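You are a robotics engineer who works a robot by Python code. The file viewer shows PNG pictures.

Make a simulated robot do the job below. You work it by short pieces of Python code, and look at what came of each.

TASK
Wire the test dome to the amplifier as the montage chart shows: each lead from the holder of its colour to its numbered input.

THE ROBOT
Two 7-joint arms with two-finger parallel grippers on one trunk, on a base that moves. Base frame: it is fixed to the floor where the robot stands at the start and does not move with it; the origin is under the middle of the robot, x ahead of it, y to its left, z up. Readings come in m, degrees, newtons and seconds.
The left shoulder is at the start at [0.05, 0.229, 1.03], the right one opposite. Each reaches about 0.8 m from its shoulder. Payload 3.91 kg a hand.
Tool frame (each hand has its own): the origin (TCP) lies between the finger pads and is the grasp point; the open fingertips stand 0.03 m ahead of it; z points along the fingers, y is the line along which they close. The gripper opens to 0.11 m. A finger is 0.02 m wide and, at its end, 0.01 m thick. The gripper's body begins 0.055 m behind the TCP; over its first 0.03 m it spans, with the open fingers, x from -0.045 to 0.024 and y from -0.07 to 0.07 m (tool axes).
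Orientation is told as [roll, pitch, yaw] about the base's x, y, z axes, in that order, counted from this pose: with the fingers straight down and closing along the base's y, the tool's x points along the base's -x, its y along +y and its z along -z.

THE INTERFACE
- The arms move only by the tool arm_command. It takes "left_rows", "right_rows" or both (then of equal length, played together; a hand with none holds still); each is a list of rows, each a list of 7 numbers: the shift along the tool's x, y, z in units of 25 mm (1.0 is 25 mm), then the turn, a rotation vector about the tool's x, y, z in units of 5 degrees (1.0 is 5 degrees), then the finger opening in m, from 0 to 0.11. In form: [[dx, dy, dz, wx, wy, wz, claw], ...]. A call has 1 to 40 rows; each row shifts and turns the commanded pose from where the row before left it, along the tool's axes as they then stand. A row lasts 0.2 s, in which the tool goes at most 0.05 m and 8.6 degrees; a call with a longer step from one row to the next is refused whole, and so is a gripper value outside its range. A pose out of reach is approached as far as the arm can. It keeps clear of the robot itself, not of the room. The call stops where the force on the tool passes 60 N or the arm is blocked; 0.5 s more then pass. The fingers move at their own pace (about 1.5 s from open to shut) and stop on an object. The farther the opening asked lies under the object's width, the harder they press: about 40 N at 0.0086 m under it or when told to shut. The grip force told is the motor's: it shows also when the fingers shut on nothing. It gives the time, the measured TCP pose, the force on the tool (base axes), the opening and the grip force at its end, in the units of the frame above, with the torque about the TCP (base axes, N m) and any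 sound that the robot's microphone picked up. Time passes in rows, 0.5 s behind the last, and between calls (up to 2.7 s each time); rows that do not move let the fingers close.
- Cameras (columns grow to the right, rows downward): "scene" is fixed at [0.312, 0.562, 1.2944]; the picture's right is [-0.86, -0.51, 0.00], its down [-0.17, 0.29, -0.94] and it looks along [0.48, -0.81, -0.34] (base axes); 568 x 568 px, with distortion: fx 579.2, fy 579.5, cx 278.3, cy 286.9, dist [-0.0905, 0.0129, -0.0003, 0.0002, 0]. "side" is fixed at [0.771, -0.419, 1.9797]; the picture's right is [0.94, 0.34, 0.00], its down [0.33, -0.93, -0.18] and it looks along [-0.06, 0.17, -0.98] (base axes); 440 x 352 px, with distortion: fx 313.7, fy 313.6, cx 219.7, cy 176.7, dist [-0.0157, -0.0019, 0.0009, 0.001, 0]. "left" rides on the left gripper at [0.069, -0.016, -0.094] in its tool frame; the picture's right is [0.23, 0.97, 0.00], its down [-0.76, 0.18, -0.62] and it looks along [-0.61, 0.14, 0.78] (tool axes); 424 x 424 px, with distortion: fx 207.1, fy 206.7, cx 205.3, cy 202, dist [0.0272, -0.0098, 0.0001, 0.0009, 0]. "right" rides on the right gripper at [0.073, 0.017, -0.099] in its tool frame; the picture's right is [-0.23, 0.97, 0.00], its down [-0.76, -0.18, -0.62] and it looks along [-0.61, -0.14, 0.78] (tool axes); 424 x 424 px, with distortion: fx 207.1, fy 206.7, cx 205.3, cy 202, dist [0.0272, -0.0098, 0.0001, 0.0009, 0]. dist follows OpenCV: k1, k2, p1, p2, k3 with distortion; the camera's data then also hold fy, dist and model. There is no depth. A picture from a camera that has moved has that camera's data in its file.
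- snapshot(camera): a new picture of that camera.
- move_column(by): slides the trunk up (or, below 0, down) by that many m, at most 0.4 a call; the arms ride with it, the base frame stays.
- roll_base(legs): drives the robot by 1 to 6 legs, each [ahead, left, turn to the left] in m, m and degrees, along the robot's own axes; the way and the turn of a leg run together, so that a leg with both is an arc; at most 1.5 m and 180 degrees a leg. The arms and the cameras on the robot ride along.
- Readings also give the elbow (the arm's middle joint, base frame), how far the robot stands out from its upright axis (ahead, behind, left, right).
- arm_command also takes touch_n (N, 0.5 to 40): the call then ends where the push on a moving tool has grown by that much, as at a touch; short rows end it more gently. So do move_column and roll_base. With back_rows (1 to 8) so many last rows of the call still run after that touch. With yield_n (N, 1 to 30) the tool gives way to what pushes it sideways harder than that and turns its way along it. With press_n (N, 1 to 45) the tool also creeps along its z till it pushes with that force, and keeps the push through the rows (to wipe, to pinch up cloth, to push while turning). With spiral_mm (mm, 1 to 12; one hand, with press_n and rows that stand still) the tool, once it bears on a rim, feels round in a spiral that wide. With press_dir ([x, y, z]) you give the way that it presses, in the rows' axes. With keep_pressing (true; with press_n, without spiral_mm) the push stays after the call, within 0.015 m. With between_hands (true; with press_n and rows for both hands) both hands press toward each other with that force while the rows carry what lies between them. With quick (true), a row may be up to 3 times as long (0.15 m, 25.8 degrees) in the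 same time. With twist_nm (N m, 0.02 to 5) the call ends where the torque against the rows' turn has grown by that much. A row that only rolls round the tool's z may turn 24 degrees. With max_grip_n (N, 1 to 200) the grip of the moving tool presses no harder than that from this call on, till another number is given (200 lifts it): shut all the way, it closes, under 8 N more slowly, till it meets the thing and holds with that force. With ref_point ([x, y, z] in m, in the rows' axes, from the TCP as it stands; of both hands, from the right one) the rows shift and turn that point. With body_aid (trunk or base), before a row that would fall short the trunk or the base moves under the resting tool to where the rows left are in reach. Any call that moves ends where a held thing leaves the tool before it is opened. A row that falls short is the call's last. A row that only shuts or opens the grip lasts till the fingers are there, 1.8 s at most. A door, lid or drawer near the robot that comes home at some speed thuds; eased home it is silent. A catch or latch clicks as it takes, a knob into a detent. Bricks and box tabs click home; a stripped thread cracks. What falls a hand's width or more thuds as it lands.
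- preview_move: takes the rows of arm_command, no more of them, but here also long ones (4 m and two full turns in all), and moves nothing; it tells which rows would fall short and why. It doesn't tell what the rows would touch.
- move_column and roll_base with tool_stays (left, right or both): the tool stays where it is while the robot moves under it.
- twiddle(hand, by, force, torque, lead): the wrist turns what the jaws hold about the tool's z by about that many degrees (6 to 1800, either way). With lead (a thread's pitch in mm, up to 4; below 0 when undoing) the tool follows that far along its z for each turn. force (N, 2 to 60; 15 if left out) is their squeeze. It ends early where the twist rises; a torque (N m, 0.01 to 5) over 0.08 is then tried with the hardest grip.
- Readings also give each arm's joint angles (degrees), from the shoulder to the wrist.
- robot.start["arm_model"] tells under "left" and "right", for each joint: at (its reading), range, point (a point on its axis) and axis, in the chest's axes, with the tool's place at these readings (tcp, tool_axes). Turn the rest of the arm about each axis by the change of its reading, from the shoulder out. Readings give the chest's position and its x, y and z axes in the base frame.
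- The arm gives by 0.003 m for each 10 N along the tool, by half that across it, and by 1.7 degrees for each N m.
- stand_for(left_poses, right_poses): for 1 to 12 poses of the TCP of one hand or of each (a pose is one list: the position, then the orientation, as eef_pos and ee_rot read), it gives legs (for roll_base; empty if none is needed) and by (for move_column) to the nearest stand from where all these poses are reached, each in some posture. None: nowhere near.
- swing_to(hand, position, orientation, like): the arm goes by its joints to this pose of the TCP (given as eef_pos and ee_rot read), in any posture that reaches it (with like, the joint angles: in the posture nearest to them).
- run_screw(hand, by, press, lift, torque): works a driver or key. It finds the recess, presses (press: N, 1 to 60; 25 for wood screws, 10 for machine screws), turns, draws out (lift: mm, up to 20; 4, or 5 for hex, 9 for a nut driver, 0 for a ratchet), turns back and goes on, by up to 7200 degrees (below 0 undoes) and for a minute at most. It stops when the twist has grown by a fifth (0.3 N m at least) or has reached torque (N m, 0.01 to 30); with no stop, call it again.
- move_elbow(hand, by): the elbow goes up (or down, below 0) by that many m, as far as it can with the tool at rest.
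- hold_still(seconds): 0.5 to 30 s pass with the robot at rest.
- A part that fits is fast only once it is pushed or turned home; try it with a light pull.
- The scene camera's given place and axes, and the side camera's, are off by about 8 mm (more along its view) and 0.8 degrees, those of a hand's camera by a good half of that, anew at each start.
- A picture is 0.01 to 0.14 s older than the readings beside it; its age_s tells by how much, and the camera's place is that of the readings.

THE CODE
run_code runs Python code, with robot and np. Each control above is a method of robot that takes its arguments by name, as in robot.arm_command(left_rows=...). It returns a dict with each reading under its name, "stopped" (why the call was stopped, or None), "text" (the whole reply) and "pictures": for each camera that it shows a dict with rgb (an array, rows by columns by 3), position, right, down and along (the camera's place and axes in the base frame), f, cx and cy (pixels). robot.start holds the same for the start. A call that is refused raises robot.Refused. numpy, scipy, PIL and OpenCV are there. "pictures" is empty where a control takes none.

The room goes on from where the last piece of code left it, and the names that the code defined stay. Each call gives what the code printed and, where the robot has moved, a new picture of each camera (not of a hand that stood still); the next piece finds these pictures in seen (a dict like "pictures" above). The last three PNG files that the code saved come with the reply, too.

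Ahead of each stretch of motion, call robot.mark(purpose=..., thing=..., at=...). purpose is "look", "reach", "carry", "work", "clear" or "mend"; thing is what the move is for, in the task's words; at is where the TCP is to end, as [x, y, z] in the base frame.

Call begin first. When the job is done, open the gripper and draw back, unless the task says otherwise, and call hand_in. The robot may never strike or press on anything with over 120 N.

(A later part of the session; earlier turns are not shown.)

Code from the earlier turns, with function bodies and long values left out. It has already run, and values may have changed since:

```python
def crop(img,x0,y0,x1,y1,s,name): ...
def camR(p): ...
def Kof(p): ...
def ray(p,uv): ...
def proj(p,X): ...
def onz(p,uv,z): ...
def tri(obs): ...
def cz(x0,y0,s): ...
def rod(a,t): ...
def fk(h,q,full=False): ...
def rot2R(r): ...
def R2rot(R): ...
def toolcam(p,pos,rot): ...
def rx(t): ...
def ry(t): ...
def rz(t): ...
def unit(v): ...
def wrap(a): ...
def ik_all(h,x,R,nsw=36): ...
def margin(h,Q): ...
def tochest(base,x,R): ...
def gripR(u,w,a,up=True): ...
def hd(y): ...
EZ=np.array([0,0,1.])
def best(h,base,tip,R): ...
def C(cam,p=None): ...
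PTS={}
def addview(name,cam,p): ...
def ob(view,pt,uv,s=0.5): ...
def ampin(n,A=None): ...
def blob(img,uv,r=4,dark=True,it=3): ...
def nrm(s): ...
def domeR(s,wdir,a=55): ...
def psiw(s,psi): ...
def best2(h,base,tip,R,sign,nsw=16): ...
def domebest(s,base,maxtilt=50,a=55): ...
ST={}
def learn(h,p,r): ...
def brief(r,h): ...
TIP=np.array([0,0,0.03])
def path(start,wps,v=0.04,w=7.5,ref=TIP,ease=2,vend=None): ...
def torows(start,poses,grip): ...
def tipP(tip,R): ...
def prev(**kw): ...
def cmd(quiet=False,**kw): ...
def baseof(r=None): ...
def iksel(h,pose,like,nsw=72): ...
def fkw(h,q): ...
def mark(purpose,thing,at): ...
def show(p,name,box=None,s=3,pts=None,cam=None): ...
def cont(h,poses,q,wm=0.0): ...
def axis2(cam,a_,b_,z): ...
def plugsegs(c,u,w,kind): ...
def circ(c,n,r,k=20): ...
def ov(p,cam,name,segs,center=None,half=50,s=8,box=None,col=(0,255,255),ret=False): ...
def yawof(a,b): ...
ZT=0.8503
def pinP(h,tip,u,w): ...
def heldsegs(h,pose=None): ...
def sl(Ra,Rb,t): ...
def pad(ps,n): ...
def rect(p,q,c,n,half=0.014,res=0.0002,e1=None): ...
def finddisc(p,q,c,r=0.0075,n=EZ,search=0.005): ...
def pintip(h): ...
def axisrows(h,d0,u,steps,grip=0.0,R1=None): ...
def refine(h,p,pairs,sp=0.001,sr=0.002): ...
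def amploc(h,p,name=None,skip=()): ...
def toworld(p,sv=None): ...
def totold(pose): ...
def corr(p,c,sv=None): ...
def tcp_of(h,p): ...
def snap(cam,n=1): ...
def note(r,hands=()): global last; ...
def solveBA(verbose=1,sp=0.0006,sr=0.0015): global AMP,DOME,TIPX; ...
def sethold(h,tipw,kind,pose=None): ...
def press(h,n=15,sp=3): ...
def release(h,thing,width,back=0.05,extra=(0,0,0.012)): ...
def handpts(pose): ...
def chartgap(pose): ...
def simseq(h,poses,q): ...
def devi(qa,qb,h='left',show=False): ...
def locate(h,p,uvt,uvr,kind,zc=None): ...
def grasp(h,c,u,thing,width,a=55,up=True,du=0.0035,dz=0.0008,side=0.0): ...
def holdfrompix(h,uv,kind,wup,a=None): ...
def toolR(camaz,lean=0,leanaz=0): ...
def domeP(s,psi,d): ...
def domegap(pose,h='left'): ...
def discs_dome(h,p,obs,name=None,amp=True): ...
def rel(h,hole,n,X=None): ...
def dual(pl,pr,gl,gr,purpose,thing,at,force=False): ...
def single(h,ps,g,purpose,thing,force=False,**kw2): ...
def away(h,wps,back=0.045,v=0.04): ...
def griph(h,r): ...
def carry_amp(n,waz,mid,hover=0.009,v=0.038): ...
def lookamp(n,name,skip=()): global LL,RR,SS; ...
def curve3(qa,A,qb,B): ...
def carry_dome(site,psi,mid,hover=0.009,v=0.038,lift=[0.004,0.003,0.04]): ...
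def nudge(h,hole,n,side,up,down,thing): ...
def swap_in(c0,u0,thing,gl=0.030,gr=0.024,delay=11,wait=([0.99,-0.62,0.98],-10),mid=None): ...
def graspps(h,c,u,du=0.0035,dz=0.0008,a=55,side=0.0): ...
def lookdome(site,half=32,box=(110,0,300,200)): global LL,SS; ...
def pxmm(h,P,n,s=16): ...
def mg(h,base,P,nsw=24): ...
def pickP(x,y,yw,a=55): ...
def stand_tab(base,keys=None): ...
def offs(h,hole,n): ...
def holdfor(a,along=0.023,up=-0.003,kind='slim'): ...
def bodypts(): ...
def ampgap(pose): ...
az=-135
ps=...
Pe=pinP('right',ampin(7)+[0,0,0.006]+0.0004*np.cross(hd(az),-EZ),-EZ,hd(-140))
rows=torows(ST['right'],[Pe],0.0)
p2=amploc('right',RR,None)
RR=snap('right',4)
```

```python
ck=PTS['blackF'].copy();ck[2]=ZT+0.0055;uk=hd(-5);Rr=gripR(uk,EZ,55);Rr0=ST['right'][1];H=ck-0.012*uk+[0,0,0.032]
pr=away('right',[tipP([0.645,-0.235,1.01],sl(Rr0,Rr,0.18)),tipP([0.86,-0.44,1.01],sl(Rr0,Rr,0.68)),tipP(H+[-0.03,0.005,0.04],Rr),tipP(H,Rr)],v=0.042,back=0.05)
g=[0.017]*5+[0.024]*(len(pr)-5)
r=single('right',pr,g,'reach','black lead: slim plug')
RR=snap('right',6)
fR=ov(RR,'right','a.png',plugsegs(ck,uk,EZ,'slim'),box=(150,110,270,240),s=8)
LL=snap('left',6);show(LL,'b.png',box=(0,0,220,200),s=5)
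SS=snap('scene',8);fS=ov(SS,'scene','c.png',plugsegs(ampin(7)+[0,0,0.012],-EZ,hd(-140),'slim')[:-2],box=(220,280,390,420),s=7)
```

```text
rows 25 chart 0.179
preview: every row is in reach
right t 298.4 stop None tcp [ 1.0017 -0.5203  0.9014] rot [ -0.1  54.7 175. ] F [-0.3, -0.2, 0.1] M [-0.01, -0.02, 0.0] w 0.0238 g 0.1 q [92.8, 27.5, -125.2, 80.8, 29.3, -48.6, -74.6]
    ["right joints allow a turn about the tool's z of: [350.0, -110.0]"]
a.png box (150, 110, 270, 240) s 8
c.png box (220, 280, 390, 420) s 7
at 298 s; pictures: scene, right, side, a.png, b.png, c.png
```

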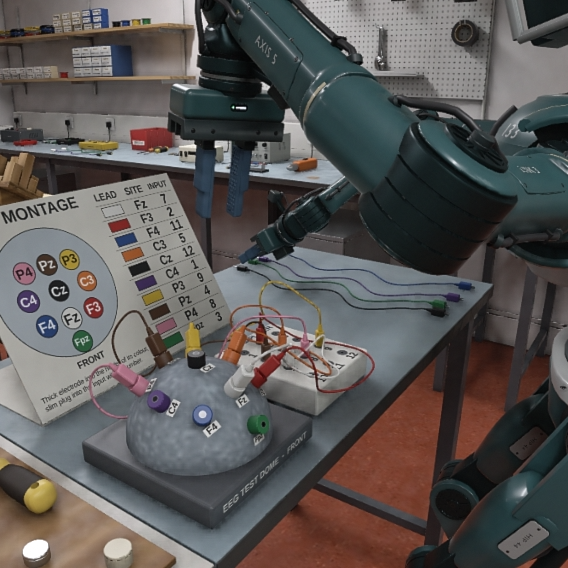

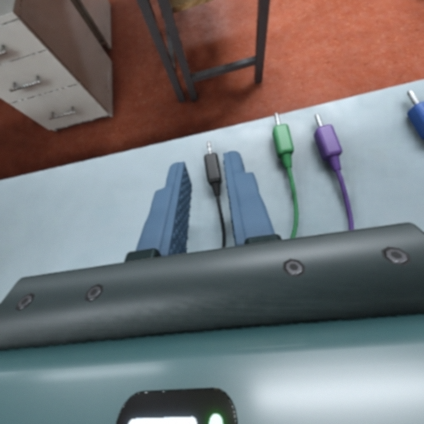

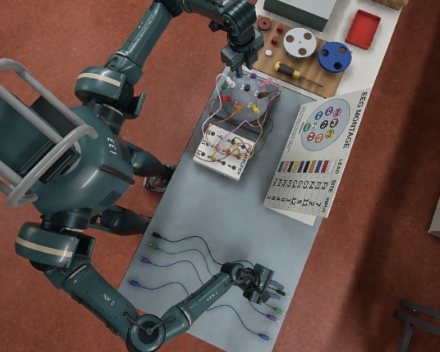

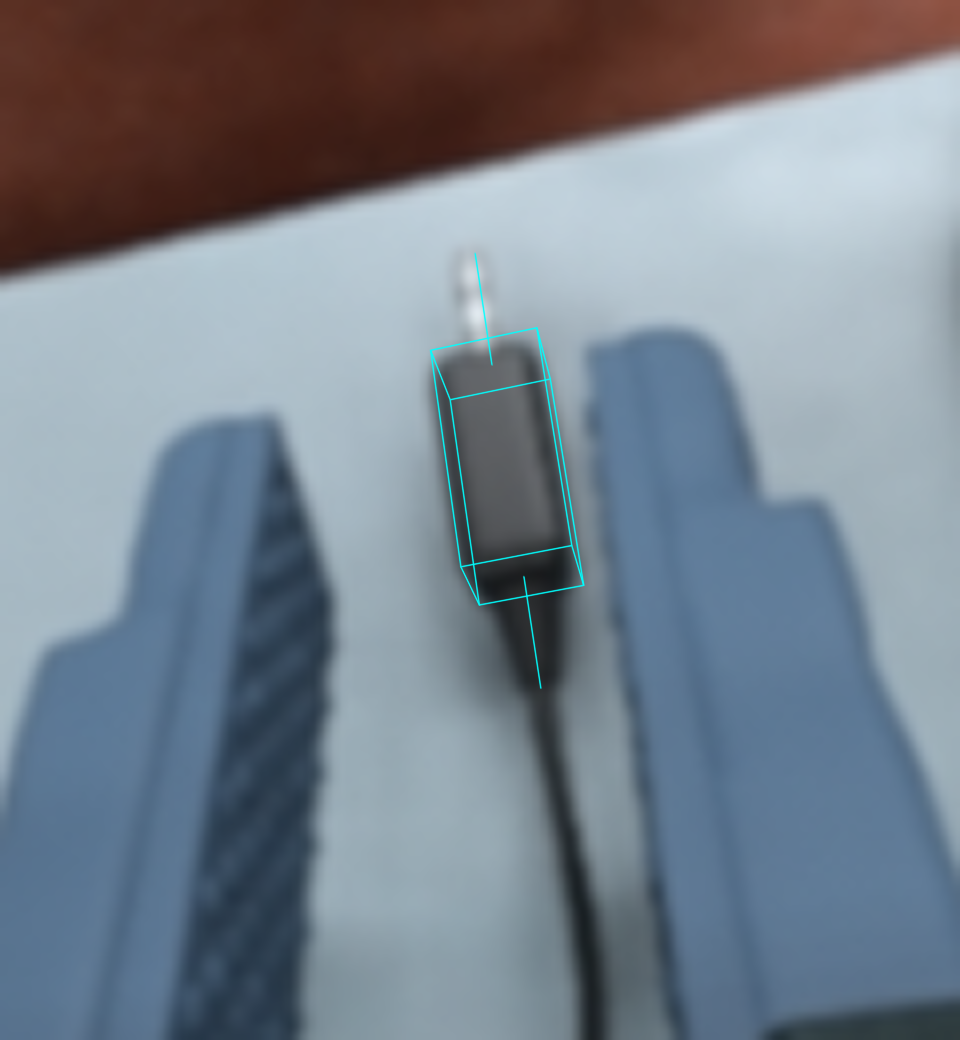

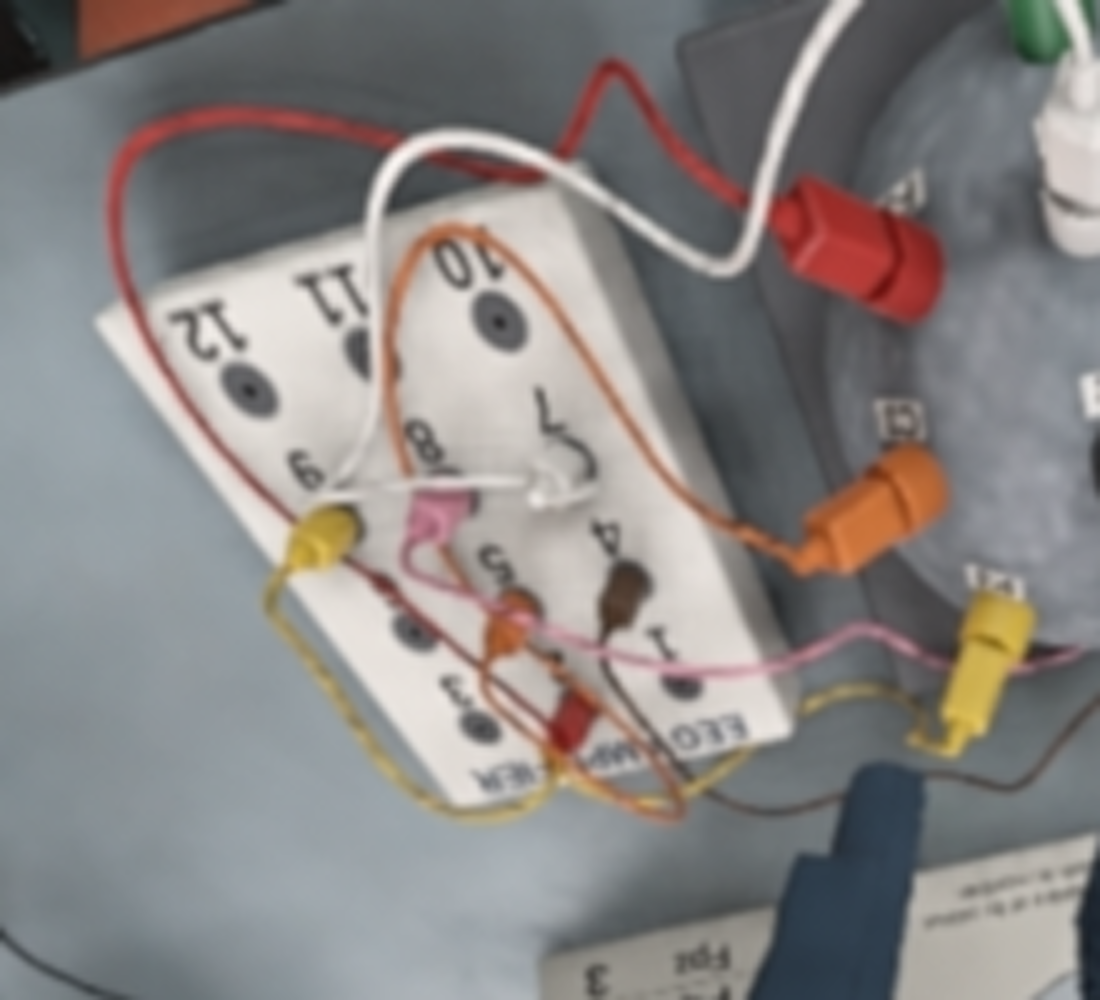

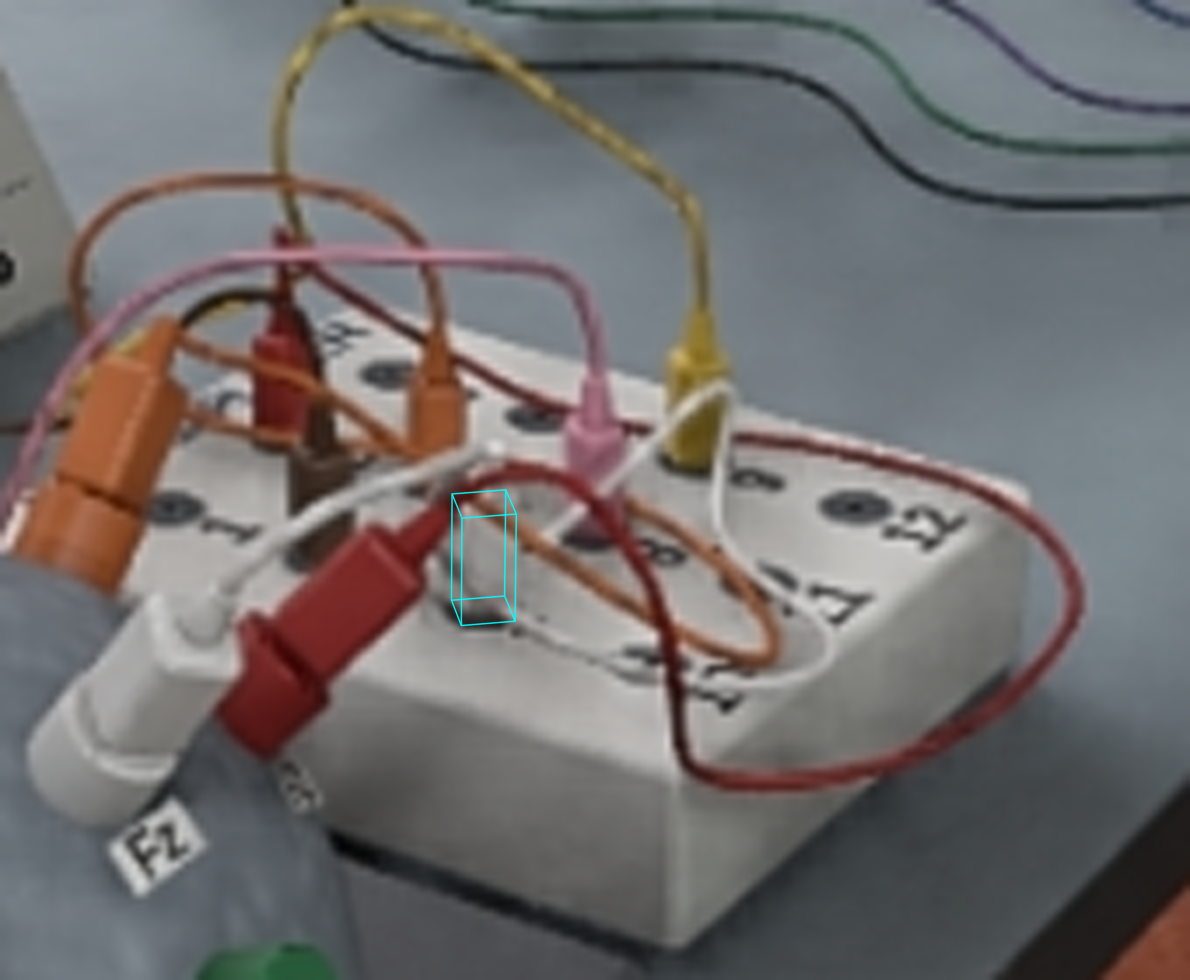

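```python
c,u=locate('right',RR,fR(469,250),fR(542,690),'slim')
r=grasp('right',c,u,'black lead: slim plug',0.024)
hh=griph('right',r)
RR=snap('right',6)
fR=ov(RR,'right','a.png',plugsegs(c,u,EZ,'slim'),box=(170,125,250,215),s=11)
```

```text
centre [ 1.0393 -0.5256  0.8558] yaw -4.2 length 50.2 of 49.5
right t 300.4 stop None tcp [ 1.0216 -0.5249  0.8762] rot [ -0.2  54.7 175.8] F [1.1, 0.0, -0.7] M [0.03, 0.01, -0.02] w 0.0105 g 40.0 q [85.2, 25.7, -121.2, 71.1, 25.8, -43.6, -77.2]
    ["right joints allow a turn about the tool's z of: [350.0, -110.0]"]
tip-T [ 3.3 -0.7 -0.5]
tip heights 8.5 8.9
a.png box (170, 125, 250, 215) s 11
at 300 s; pictures: scene, right, side, a.png
```

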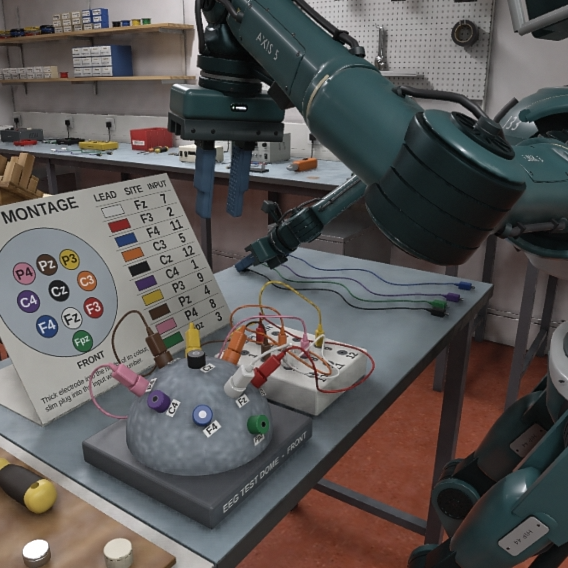

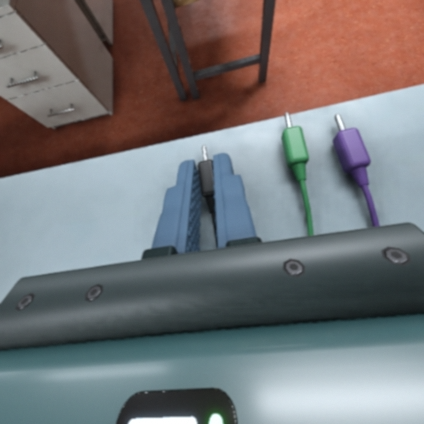

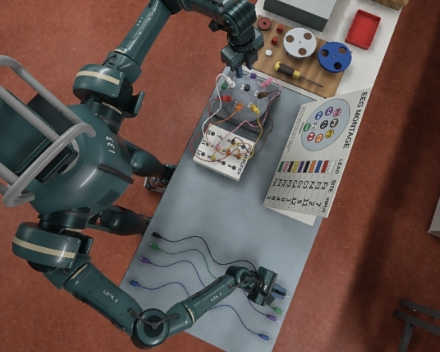

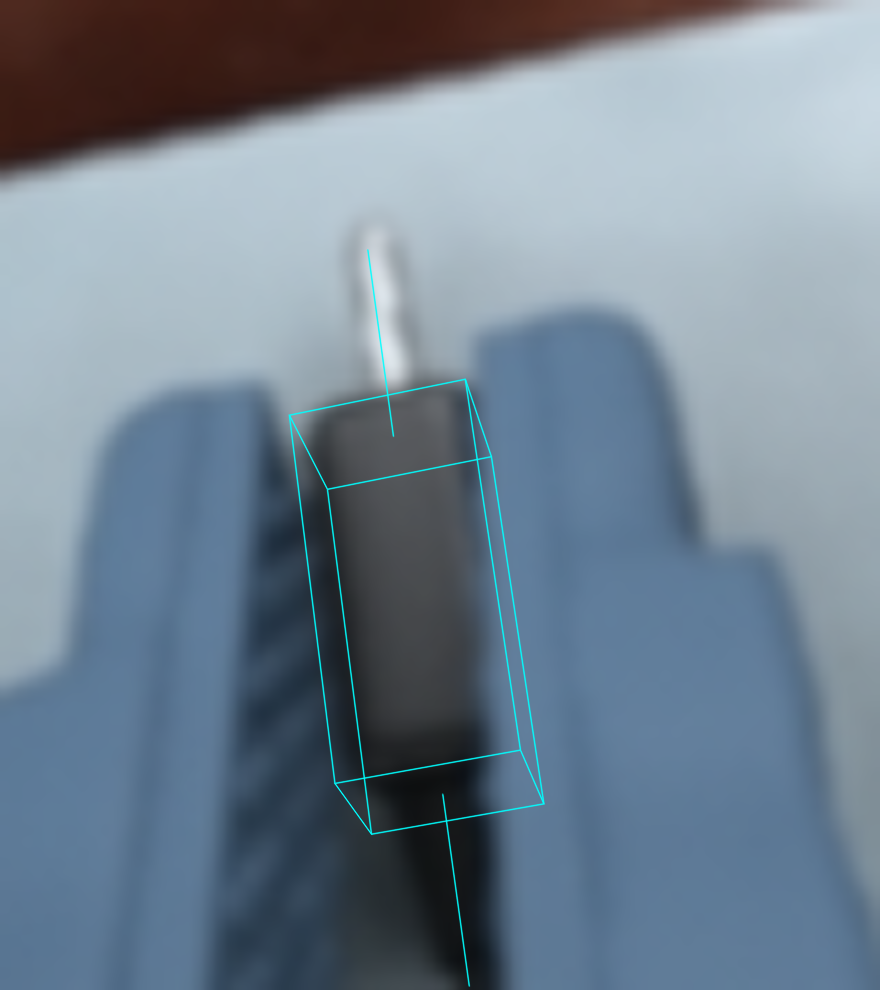

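```python
holdfrompix('right',fR(373,224),'slim',-0.003)
az=-130
ps=carry_amp(12,az,[([0.92,-0.47,0.99],0.22),([0.77,-0.36,1.05],0.6),([0.65,-0.235,1.02],0.92)],hover=0.011)
r=single('right',ps,0.0,'carry','black lead: slim plug to input 12')
p2,fR,fS,fL=lookamp(12,None)
```

```text
hold tip [ 9.3  0.2 48.4] along 20.4 up -3.0 u [ 0.5781 -0.      0.816 ]
rows 25 chart 0.172
preview: every row is in reach
right t 305.9 stop None tcp [ 0.6056 -0.1825  0.9482] rot [ -0.5 -35.3  50.1] F [0.3, 0.0, 0.5] M [0.0, 0.0, 0.02] w 0.0108 g 40.1 q [78.9, -5.6, -97.4, 113.2, 42.9, -80.4, 78.0]
    ["right joints allow a turn about the tool's z of: [140.0, -160.0]"]
discs [6, 10, 12] corr mm [0.9 0.5 1.1] [-0.01 -0.04 -0.01] rms 0.15
side -2.3 up(w) -1.0 height 8.0, tilt 0.4
a.png box (130, 70, 290, 230) s 6
b.png box (297, 294, 387, 384) s 11
c.png box (0, 20, 200, 210) s 5
at 306 s; pictures: scene, right, side, a.png, b.png, c.png
```

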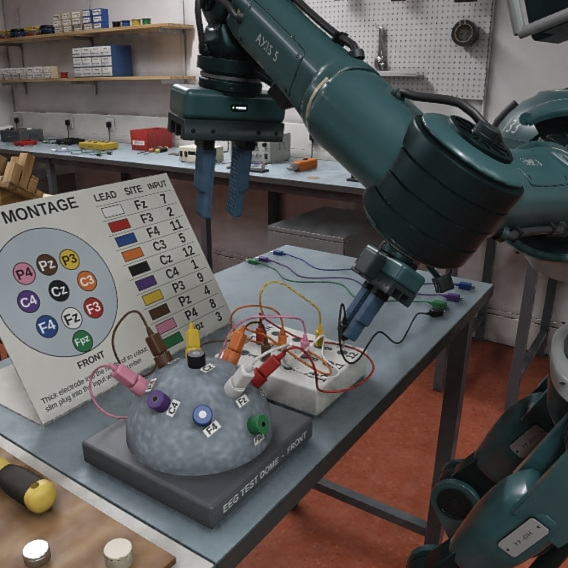

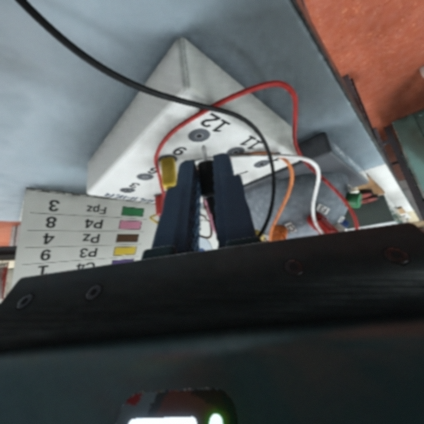

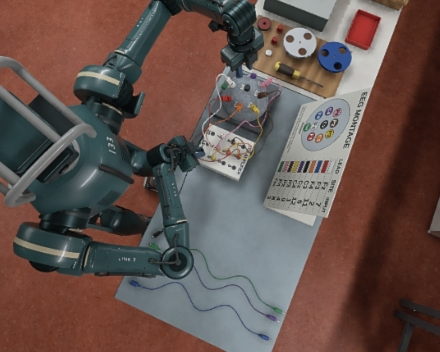

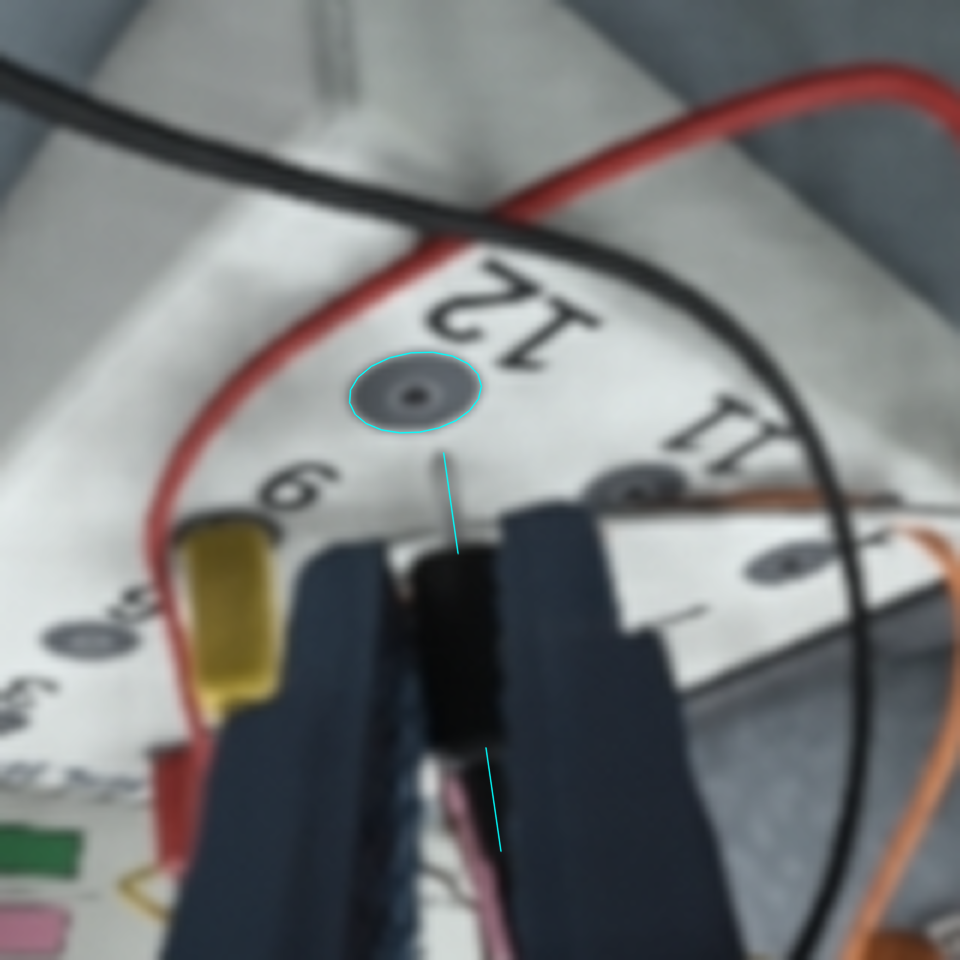

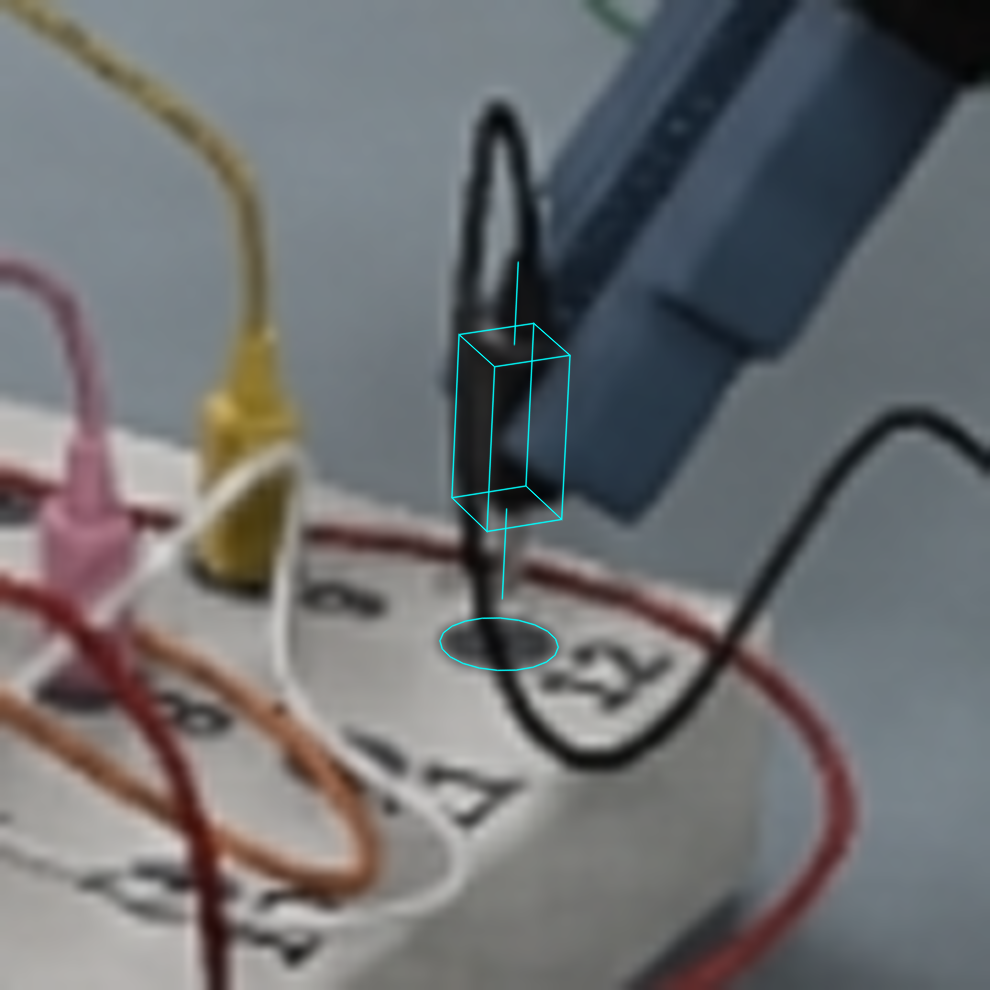

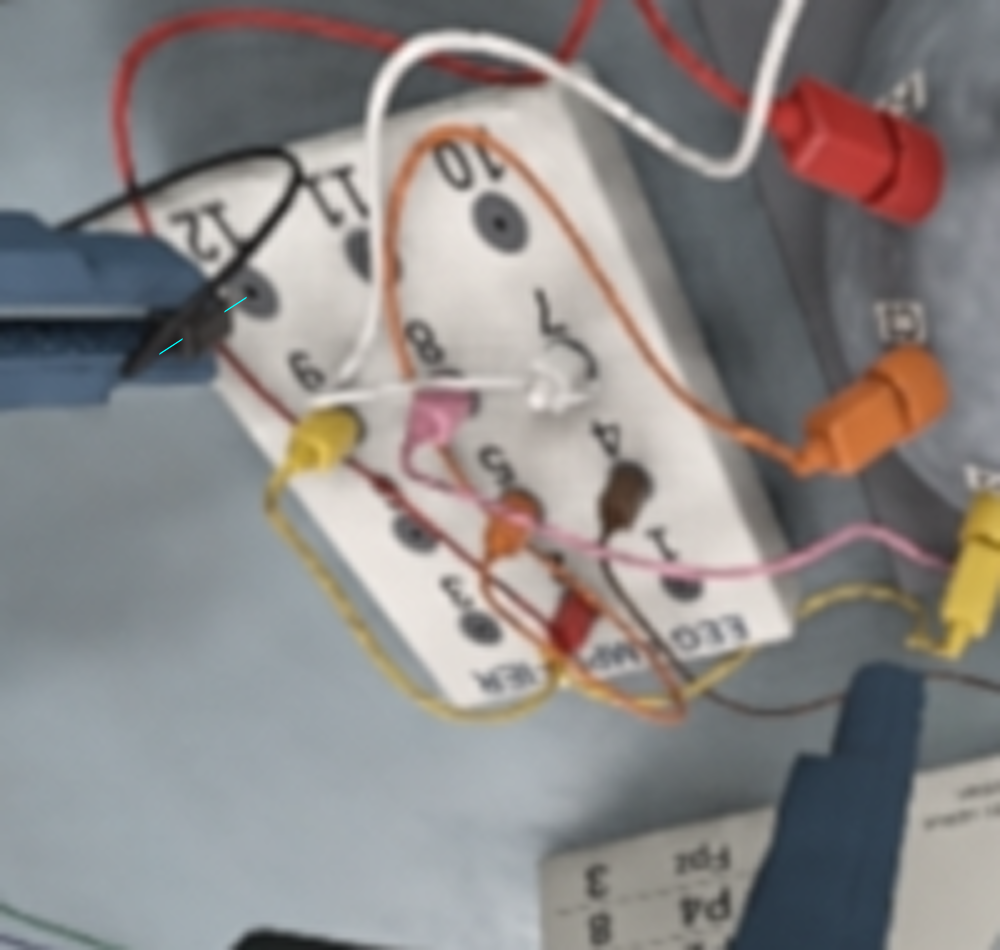

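```python
r=nudge('right',ampin(12),EZ,2.1,0.6,2.0,'black lead: slim plug into input 12')
r=press('right',15,3)
print(rel('right',ampin(12),EZ))
SS=snap('scene',8);SD=snap('side',8)
ckn=PTS['blackN'].copy();ckn[2]=ZT+0.007
fS=ov(SS,'scene','b.png',plugsegs(ckn,hd(230),EZ,'thick'),box=(380,270,490,350),s=9)
fD=ov(SD,'side','c.png',plugsegs(ckn,hd(230),EZ,'thick'),box=(120,190,220,290),s=9)
```

```text
right t 306.5 stop None tcp [ 0.6068 -0.1831  0.9463] rot [ -0.5 -35.3  50.1] F [0.7, -0.3, -0.3] M [0.04, 0.01, 0.01] w 0.0108 g 40.2 q [78.8, -5.3, -97.6, 113.1, 42.7, -80.0, 77.7]
    ["right joints allow a turn about the tool's z of: [140.0, -160.0]"]
side -0.5 up(w) 0.1 height 5.8, tilt 0.4
right t 310.8 stop stopped in row 2 (right hand): it sank and bears again, or is held from two sides; the commanded pose is now the measured one tcp [ 0.6059 -0.1831  0.925 ] rot [ -0.6 -37.1  49.6] F [-1.8, -0.2, 0.7] M [-0.05, 0.1, 0.03] w 0.0106 g 39.7 q [76.2, -5.0, -100.8, 113.1, 36.9, -79.2, 79.9]
    ["right joints allow a turn about the tool's z of: [140.0, -140.0]", 'the right tool went since the first touch: [-0.0008, -0.0007, -0.006]', 'heard: snap', 'stopped in row 2 (right hand): it sank and bears again, or is held from two sides; the commanded pose is now the measured one']
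side -0.8 up(w) -0.8 height -14.8, tilt 1.8
b.png box (380, 270, 490, 350) s 9
c.png box (120, 190, 220, 290) s 9
at 311 s; pictures: scene, right, side, b.png, c.png
```

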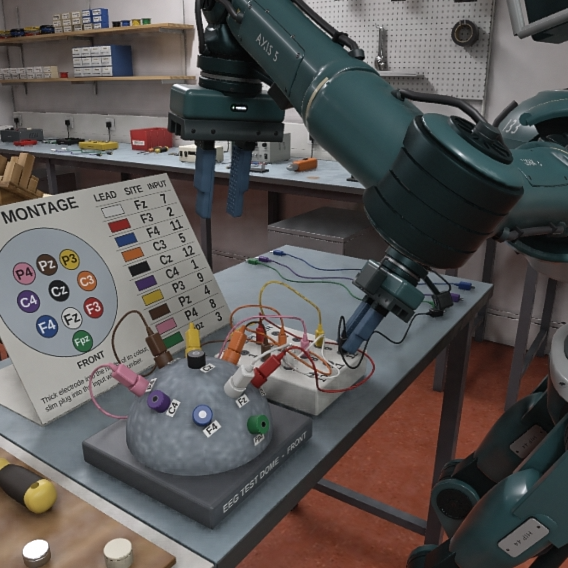

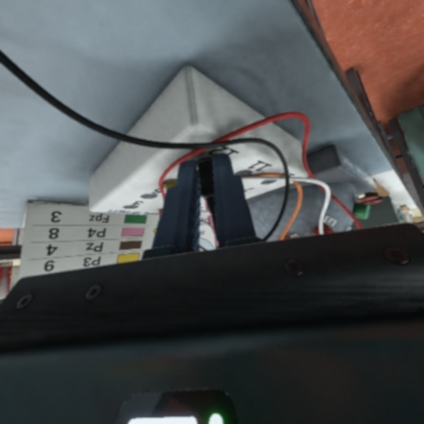

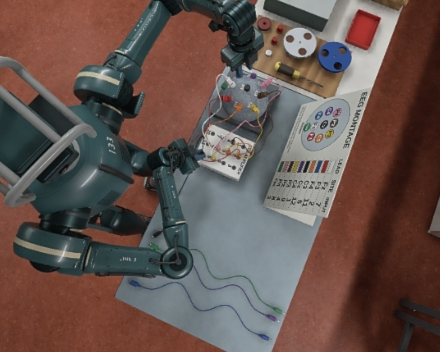

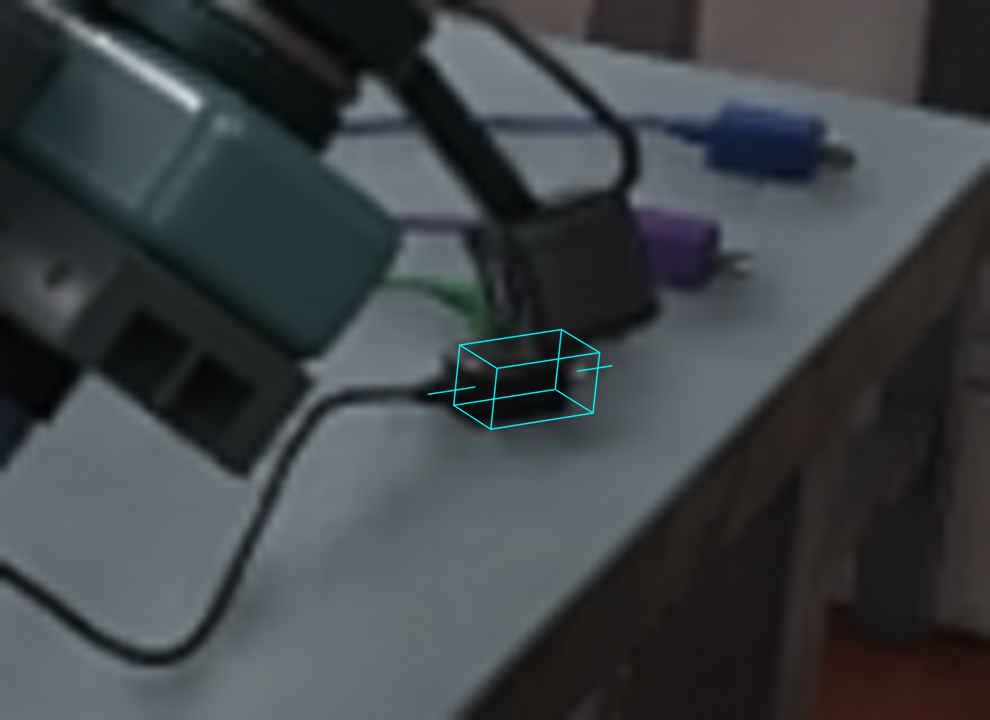

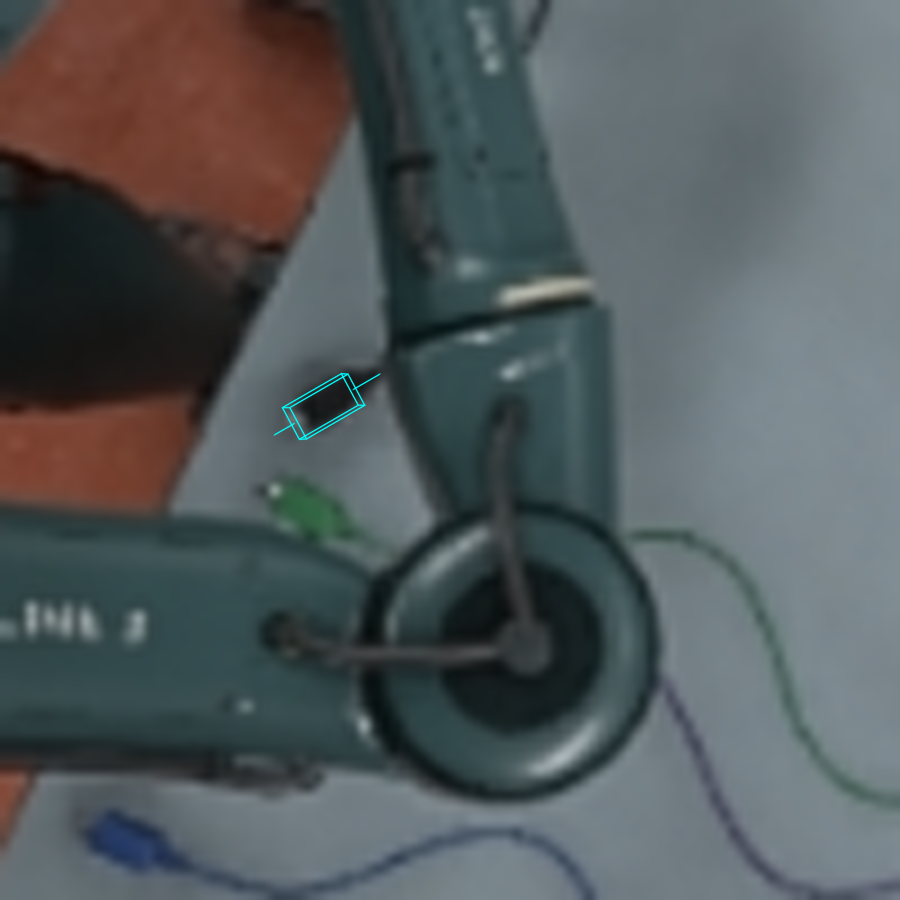

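```python
cg=PTS['greenF'].copy();cg[2]=ZT+0.0055;ug=hd(-5);Rr=gripR(ug,EZ,55);Rr0=ST['right'][1];Hr=cg-0.012*ug+[0,0,0.032]
pr=away('right',[tipP([0.61,-0.29,1.01],sl(Rr0,Rr,0.18)),tipP([0.85,-0.50,1.01],sl(Rr0,Rr,0.7)),tipP(Hr+[-0.03,0.005,0.04],Rr),tipP(Hr,Rr)],v=0.042,back=0.06)
c0=np.array([0.563,-0.490,ZT+0.007]);u0=hd(230);Rb=gripR(u0,EZ,55);Ra=ST['left'][1];H=c0-0.01*u0+[0,0,0.034]
wl=[tipP([0.66,-0.18,1.12],sl(Ra,Rb,0.5)),tipP([0.60,-0.42,1.0],sl(Ra,Rb,0.95)),tipP(H,Rb)]
pl=[ST['left']]*12+path(ST['left'],wl,v=0.04)
print(simseq('left',pl[12::2],np.array(r['left_joint angles'])))
r=dual(pl,pr,0.028,0.024,'reach','black lead: thick electrode',pl[-1][0])
LL=snap('left',6)
fL=ov(LL,'left','a.png',plugsegs(c0,u0,EZ,'thick'),box=(140,100,280,240),s=7)
SS=snap('scene',4);show(SS,'b.png',box=(220,260,480,430),s=4)
```

```text
(10, array([  79.,   14., -108.,  101.,  132.,  -42.,  103.]), 21)
rows 31 24 hand gap 0.179 chart 0.229
preview: every row is in reach
left t 317.7 stop None tcp [ 0.5876 -0.4639  0.9082] rot [-0.5 54.8 50. ] F [-1.1, -0.2, -0.8] M [-0.01, 0.01, 0.0] w 0.0275 g 0.1 q [77.2, 14.3, -105.6, 100.9, 128.7, -43.6, 104.9]
    ["left joints allow a turn about the tool's z of: [290.0, -90.0]", "right joints allow a turn about the tool's z of: [350.0, -110.0]"]
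right t 317.7 stop None tcp [ 1.01   -0.5813  0.908 ] rot [ -0.4  55.  174.7] F [-0.7, -0.4, 0.3] M [-0.01, -0.03, 0.0] w 0.0236 g 0.0 q [89.9, 36.6, -120.7, 80.9, 25.9, -44.0, -80.4]
    ["left joints allow a turn about the tool's z of: [290.0, -90.0]", "right joints allow a turn about the tool's z of: [350.0, -110.0]"]
a.png box (140, 100, 280, 240) s 7
at 318 s; pictures: scene, right, left, side, a.png, b.png
```

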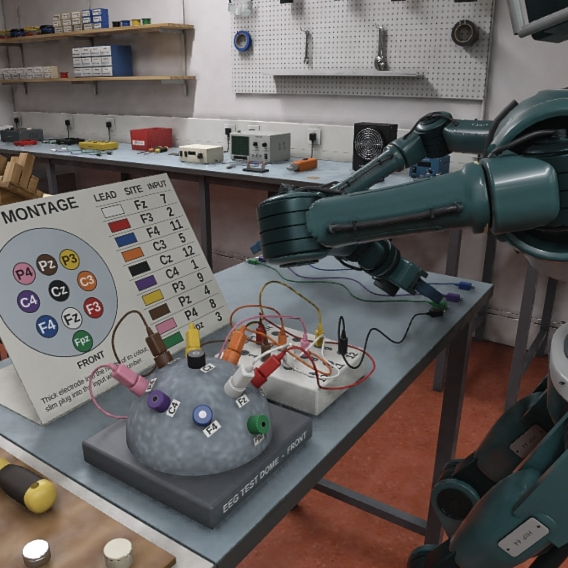

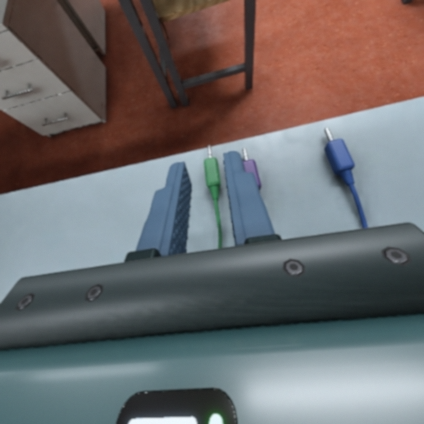

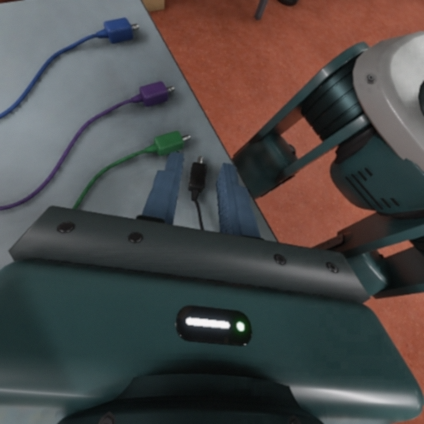

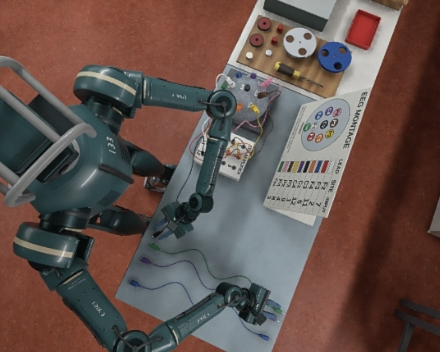

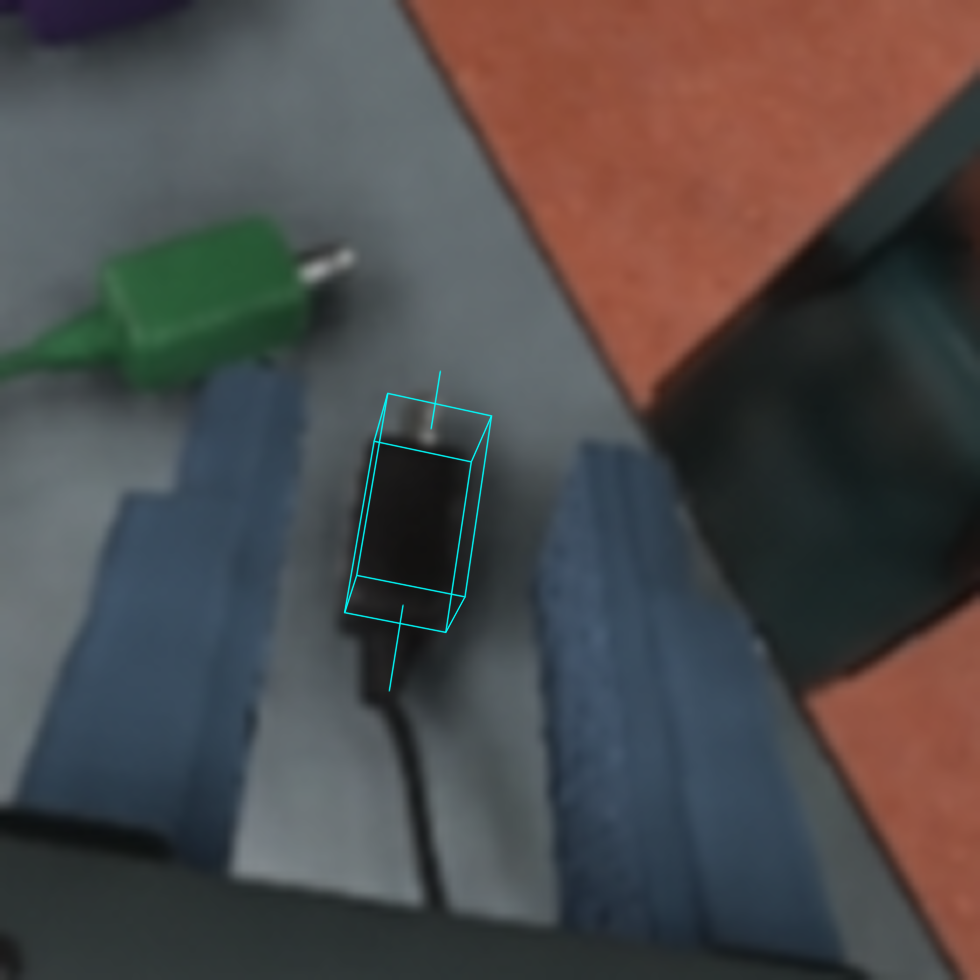

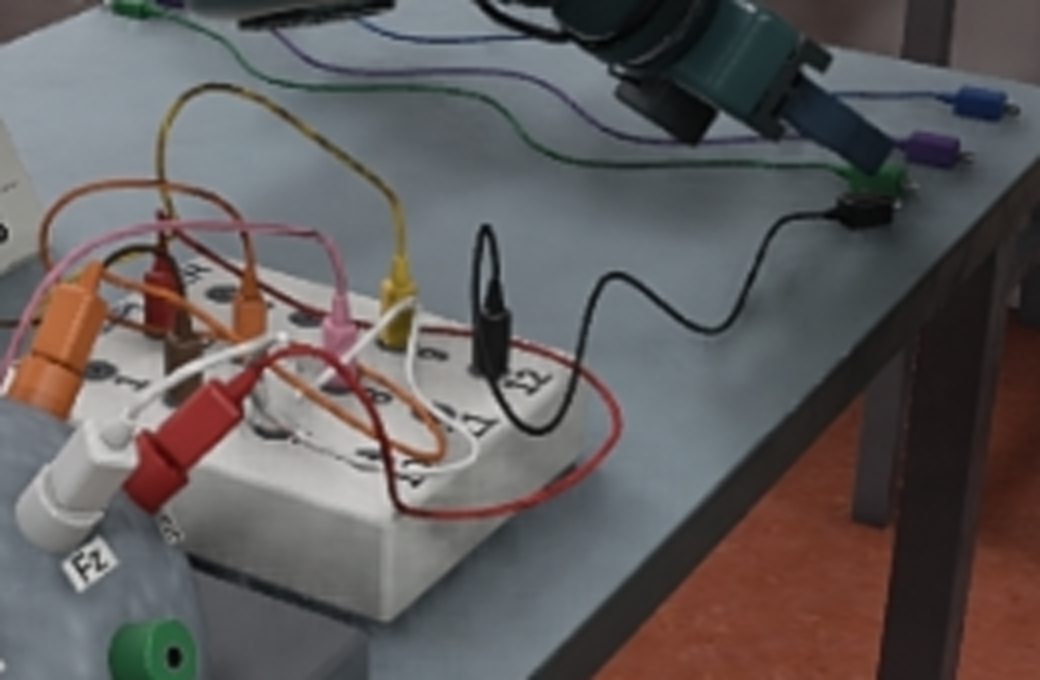

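```python
c,u=locate('left',LL,fL(431,398),fL(376,704),'thick')
r=grasp('left',c,u,'black lead: thick electrode',0.027,du=0.003)
hh=griph('left',r);print(r['left_elbow'])
LL=snap('left',8)
fL=ov(LL,'left','a.png',plugsegs(c,u,EZ,'thick'),box=(165,130,245,220),s=11)
```

```text
centre [ 0.5658 -0.4881  0.8573] yaw -131.0 length 44.7 of 47.0
left t 319.9 stop None tcp [ 0.5797 -0.471   0.8789] rot [ 0.  55.2 48.9] F [-0.2, 0.5, 1.1] M [-0.01, -0.01, 0.0] w 0.0138 g 40.1 q [73.0, 12.1, -106.6, 97.1, 127.4, -44.0, 101.8]
    ["left joints allow a turn about the tool's z of: [280.0, -90.0]"]
tip-T [-0.3  0.8  2.5]
tip heights 11.5 10.0
[0.6399, -0.0686, 1.0836]
a.png box (165, 130, 245, 220) s 11
at 320 s; pictures: scene, left, side, a.png
```

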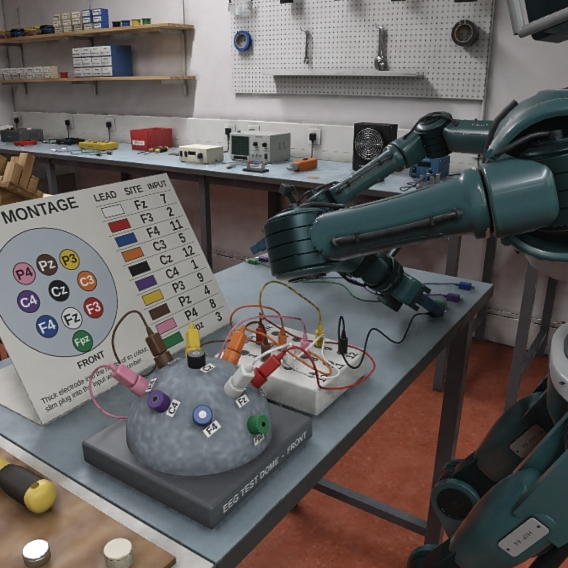

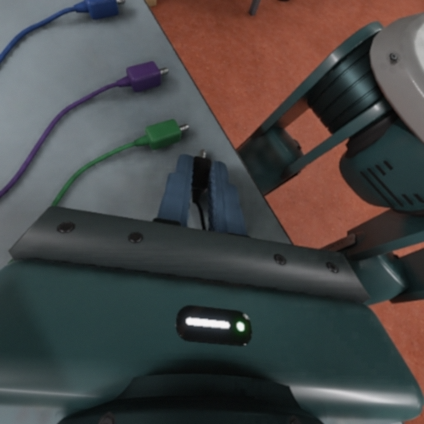

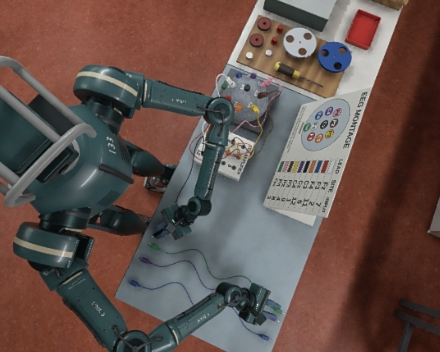

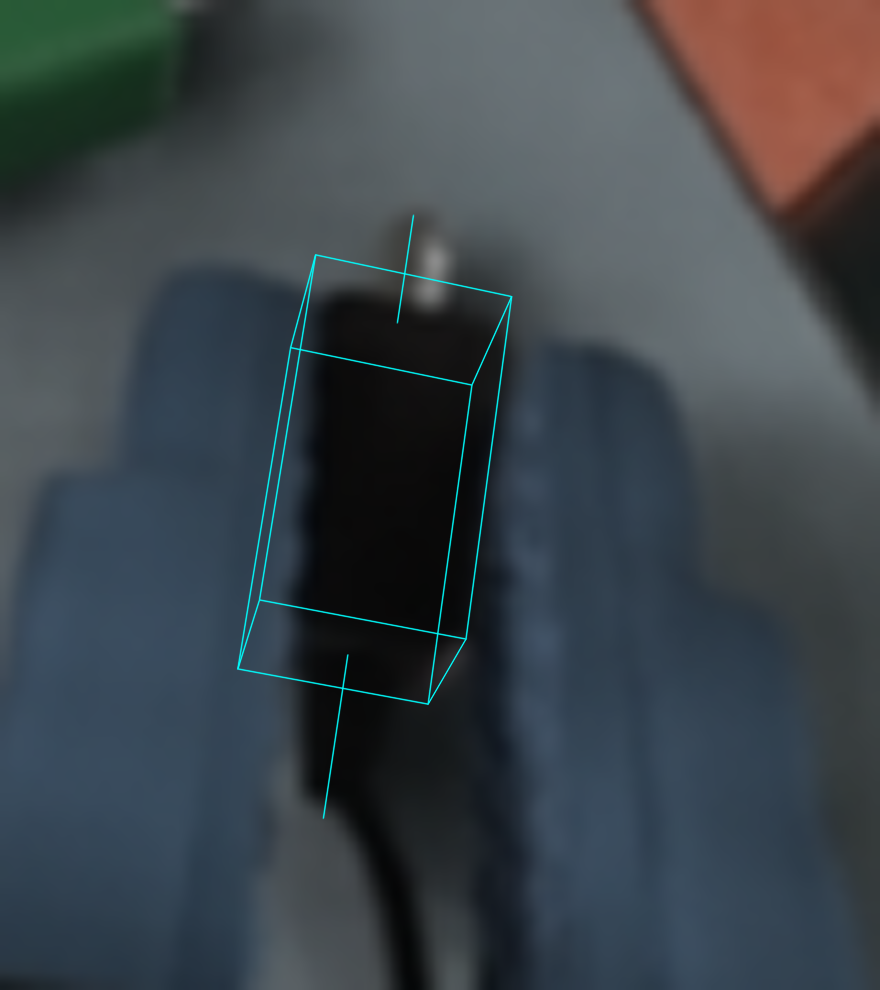

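```python
holdfrompix('left',fL(425,215),'thick',-0.003)
ql=np.array(r['left_joint angles']);x,Ra=ST['left'];T0=x+Ra@TIP;res={}
for psi in (-30,-50,-70):
    Pe=domeP('Cz',psi,0.009);Rb=Pe[1]
    wps=[tipP(T0+[0.004,0.005,0.04],Ra),tipP([0.61,-0.38,1.0],sl(Ra,Rb,0.15)),tipP([0.665,-0.17,1.10],sl(Ra,Rb,0.5)),tipP([0.69,0.03,1.11],sl(Ra,Rb,0.88)),domeP('Cz',psi,0.055),Pe]
    ps=path(ST['left'],wps,v=0.036);res[psi]=ps
    q2=cont('left',ps[::2]+[ps[-1]],ql);print(psi,len(ps),[round(margin('left',q[None])[0]) for q in q2],q2[-1].round(),Rb[:,2].round(2))
```

```text
hold tip [ 8.2 -0.1 47. ] along 18.7 up -3.0 u [ 0.5709 -0.      0.821 ]
-30 24 [33, 30, 31, 31, 31, 30, 25, 22, 24, 25, 32, 31, 30] [ 85. 103. -82. 114. 107. -61. -28.] [ 0.49 -0.28 -0.82]
-50 24 [33, 30, 30, 29, 30, 31, 25, 23, 24, 24, 30, 41, 41] [ 95.  97. -91. 103. 117. -72. -53.] [ 0.37 -0.43 -0.82]
-70 25 [33, 29, 28, 27, 28, 29, 24, 21, 19, 20, 21, 26, 29, 29] [  6.  87.   0.  92. 120. -86. -72.] [ 0.19 -0.53 -0.82]
at 320 s; pictures: none, as the robot has not moved
```

```python
r=single('left',res[-50],0.0,'carry','black lead: thick electrode to holder Cz')
fL,fS=lookdome('Cz',box=(100,0,320,220))
SD=snap('side',6);show(SD,'c.png',box=(160,50,300,200),s=6)
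```

```text
rows 24 chart 0.227
preview: every row is in reach
left t 325.1 stop None tcp [0.6775 0.0996 1.0385] rot [  0.1 -34.4 -49.7] F [-0.6, -0.1, -0.8] M [-0.02, 0.03, -0.01] w 0.0138 g 39.9 q [89.4, 97.4, -86.0, 102.9, 117.5, -71.1, -52.7]
    ["left joints allow a turn about the tool's z of: [120.0, -220.0]"]
side 2.0 up(w) 0.1 height 9.1, tilt 0.1
a.png box (100, 0, 320, 220) s 5
b.png box (163, 308, 227, 372) s 14
at 325 s; pictures: scene, left, side, a.png, b.png, c.png
```

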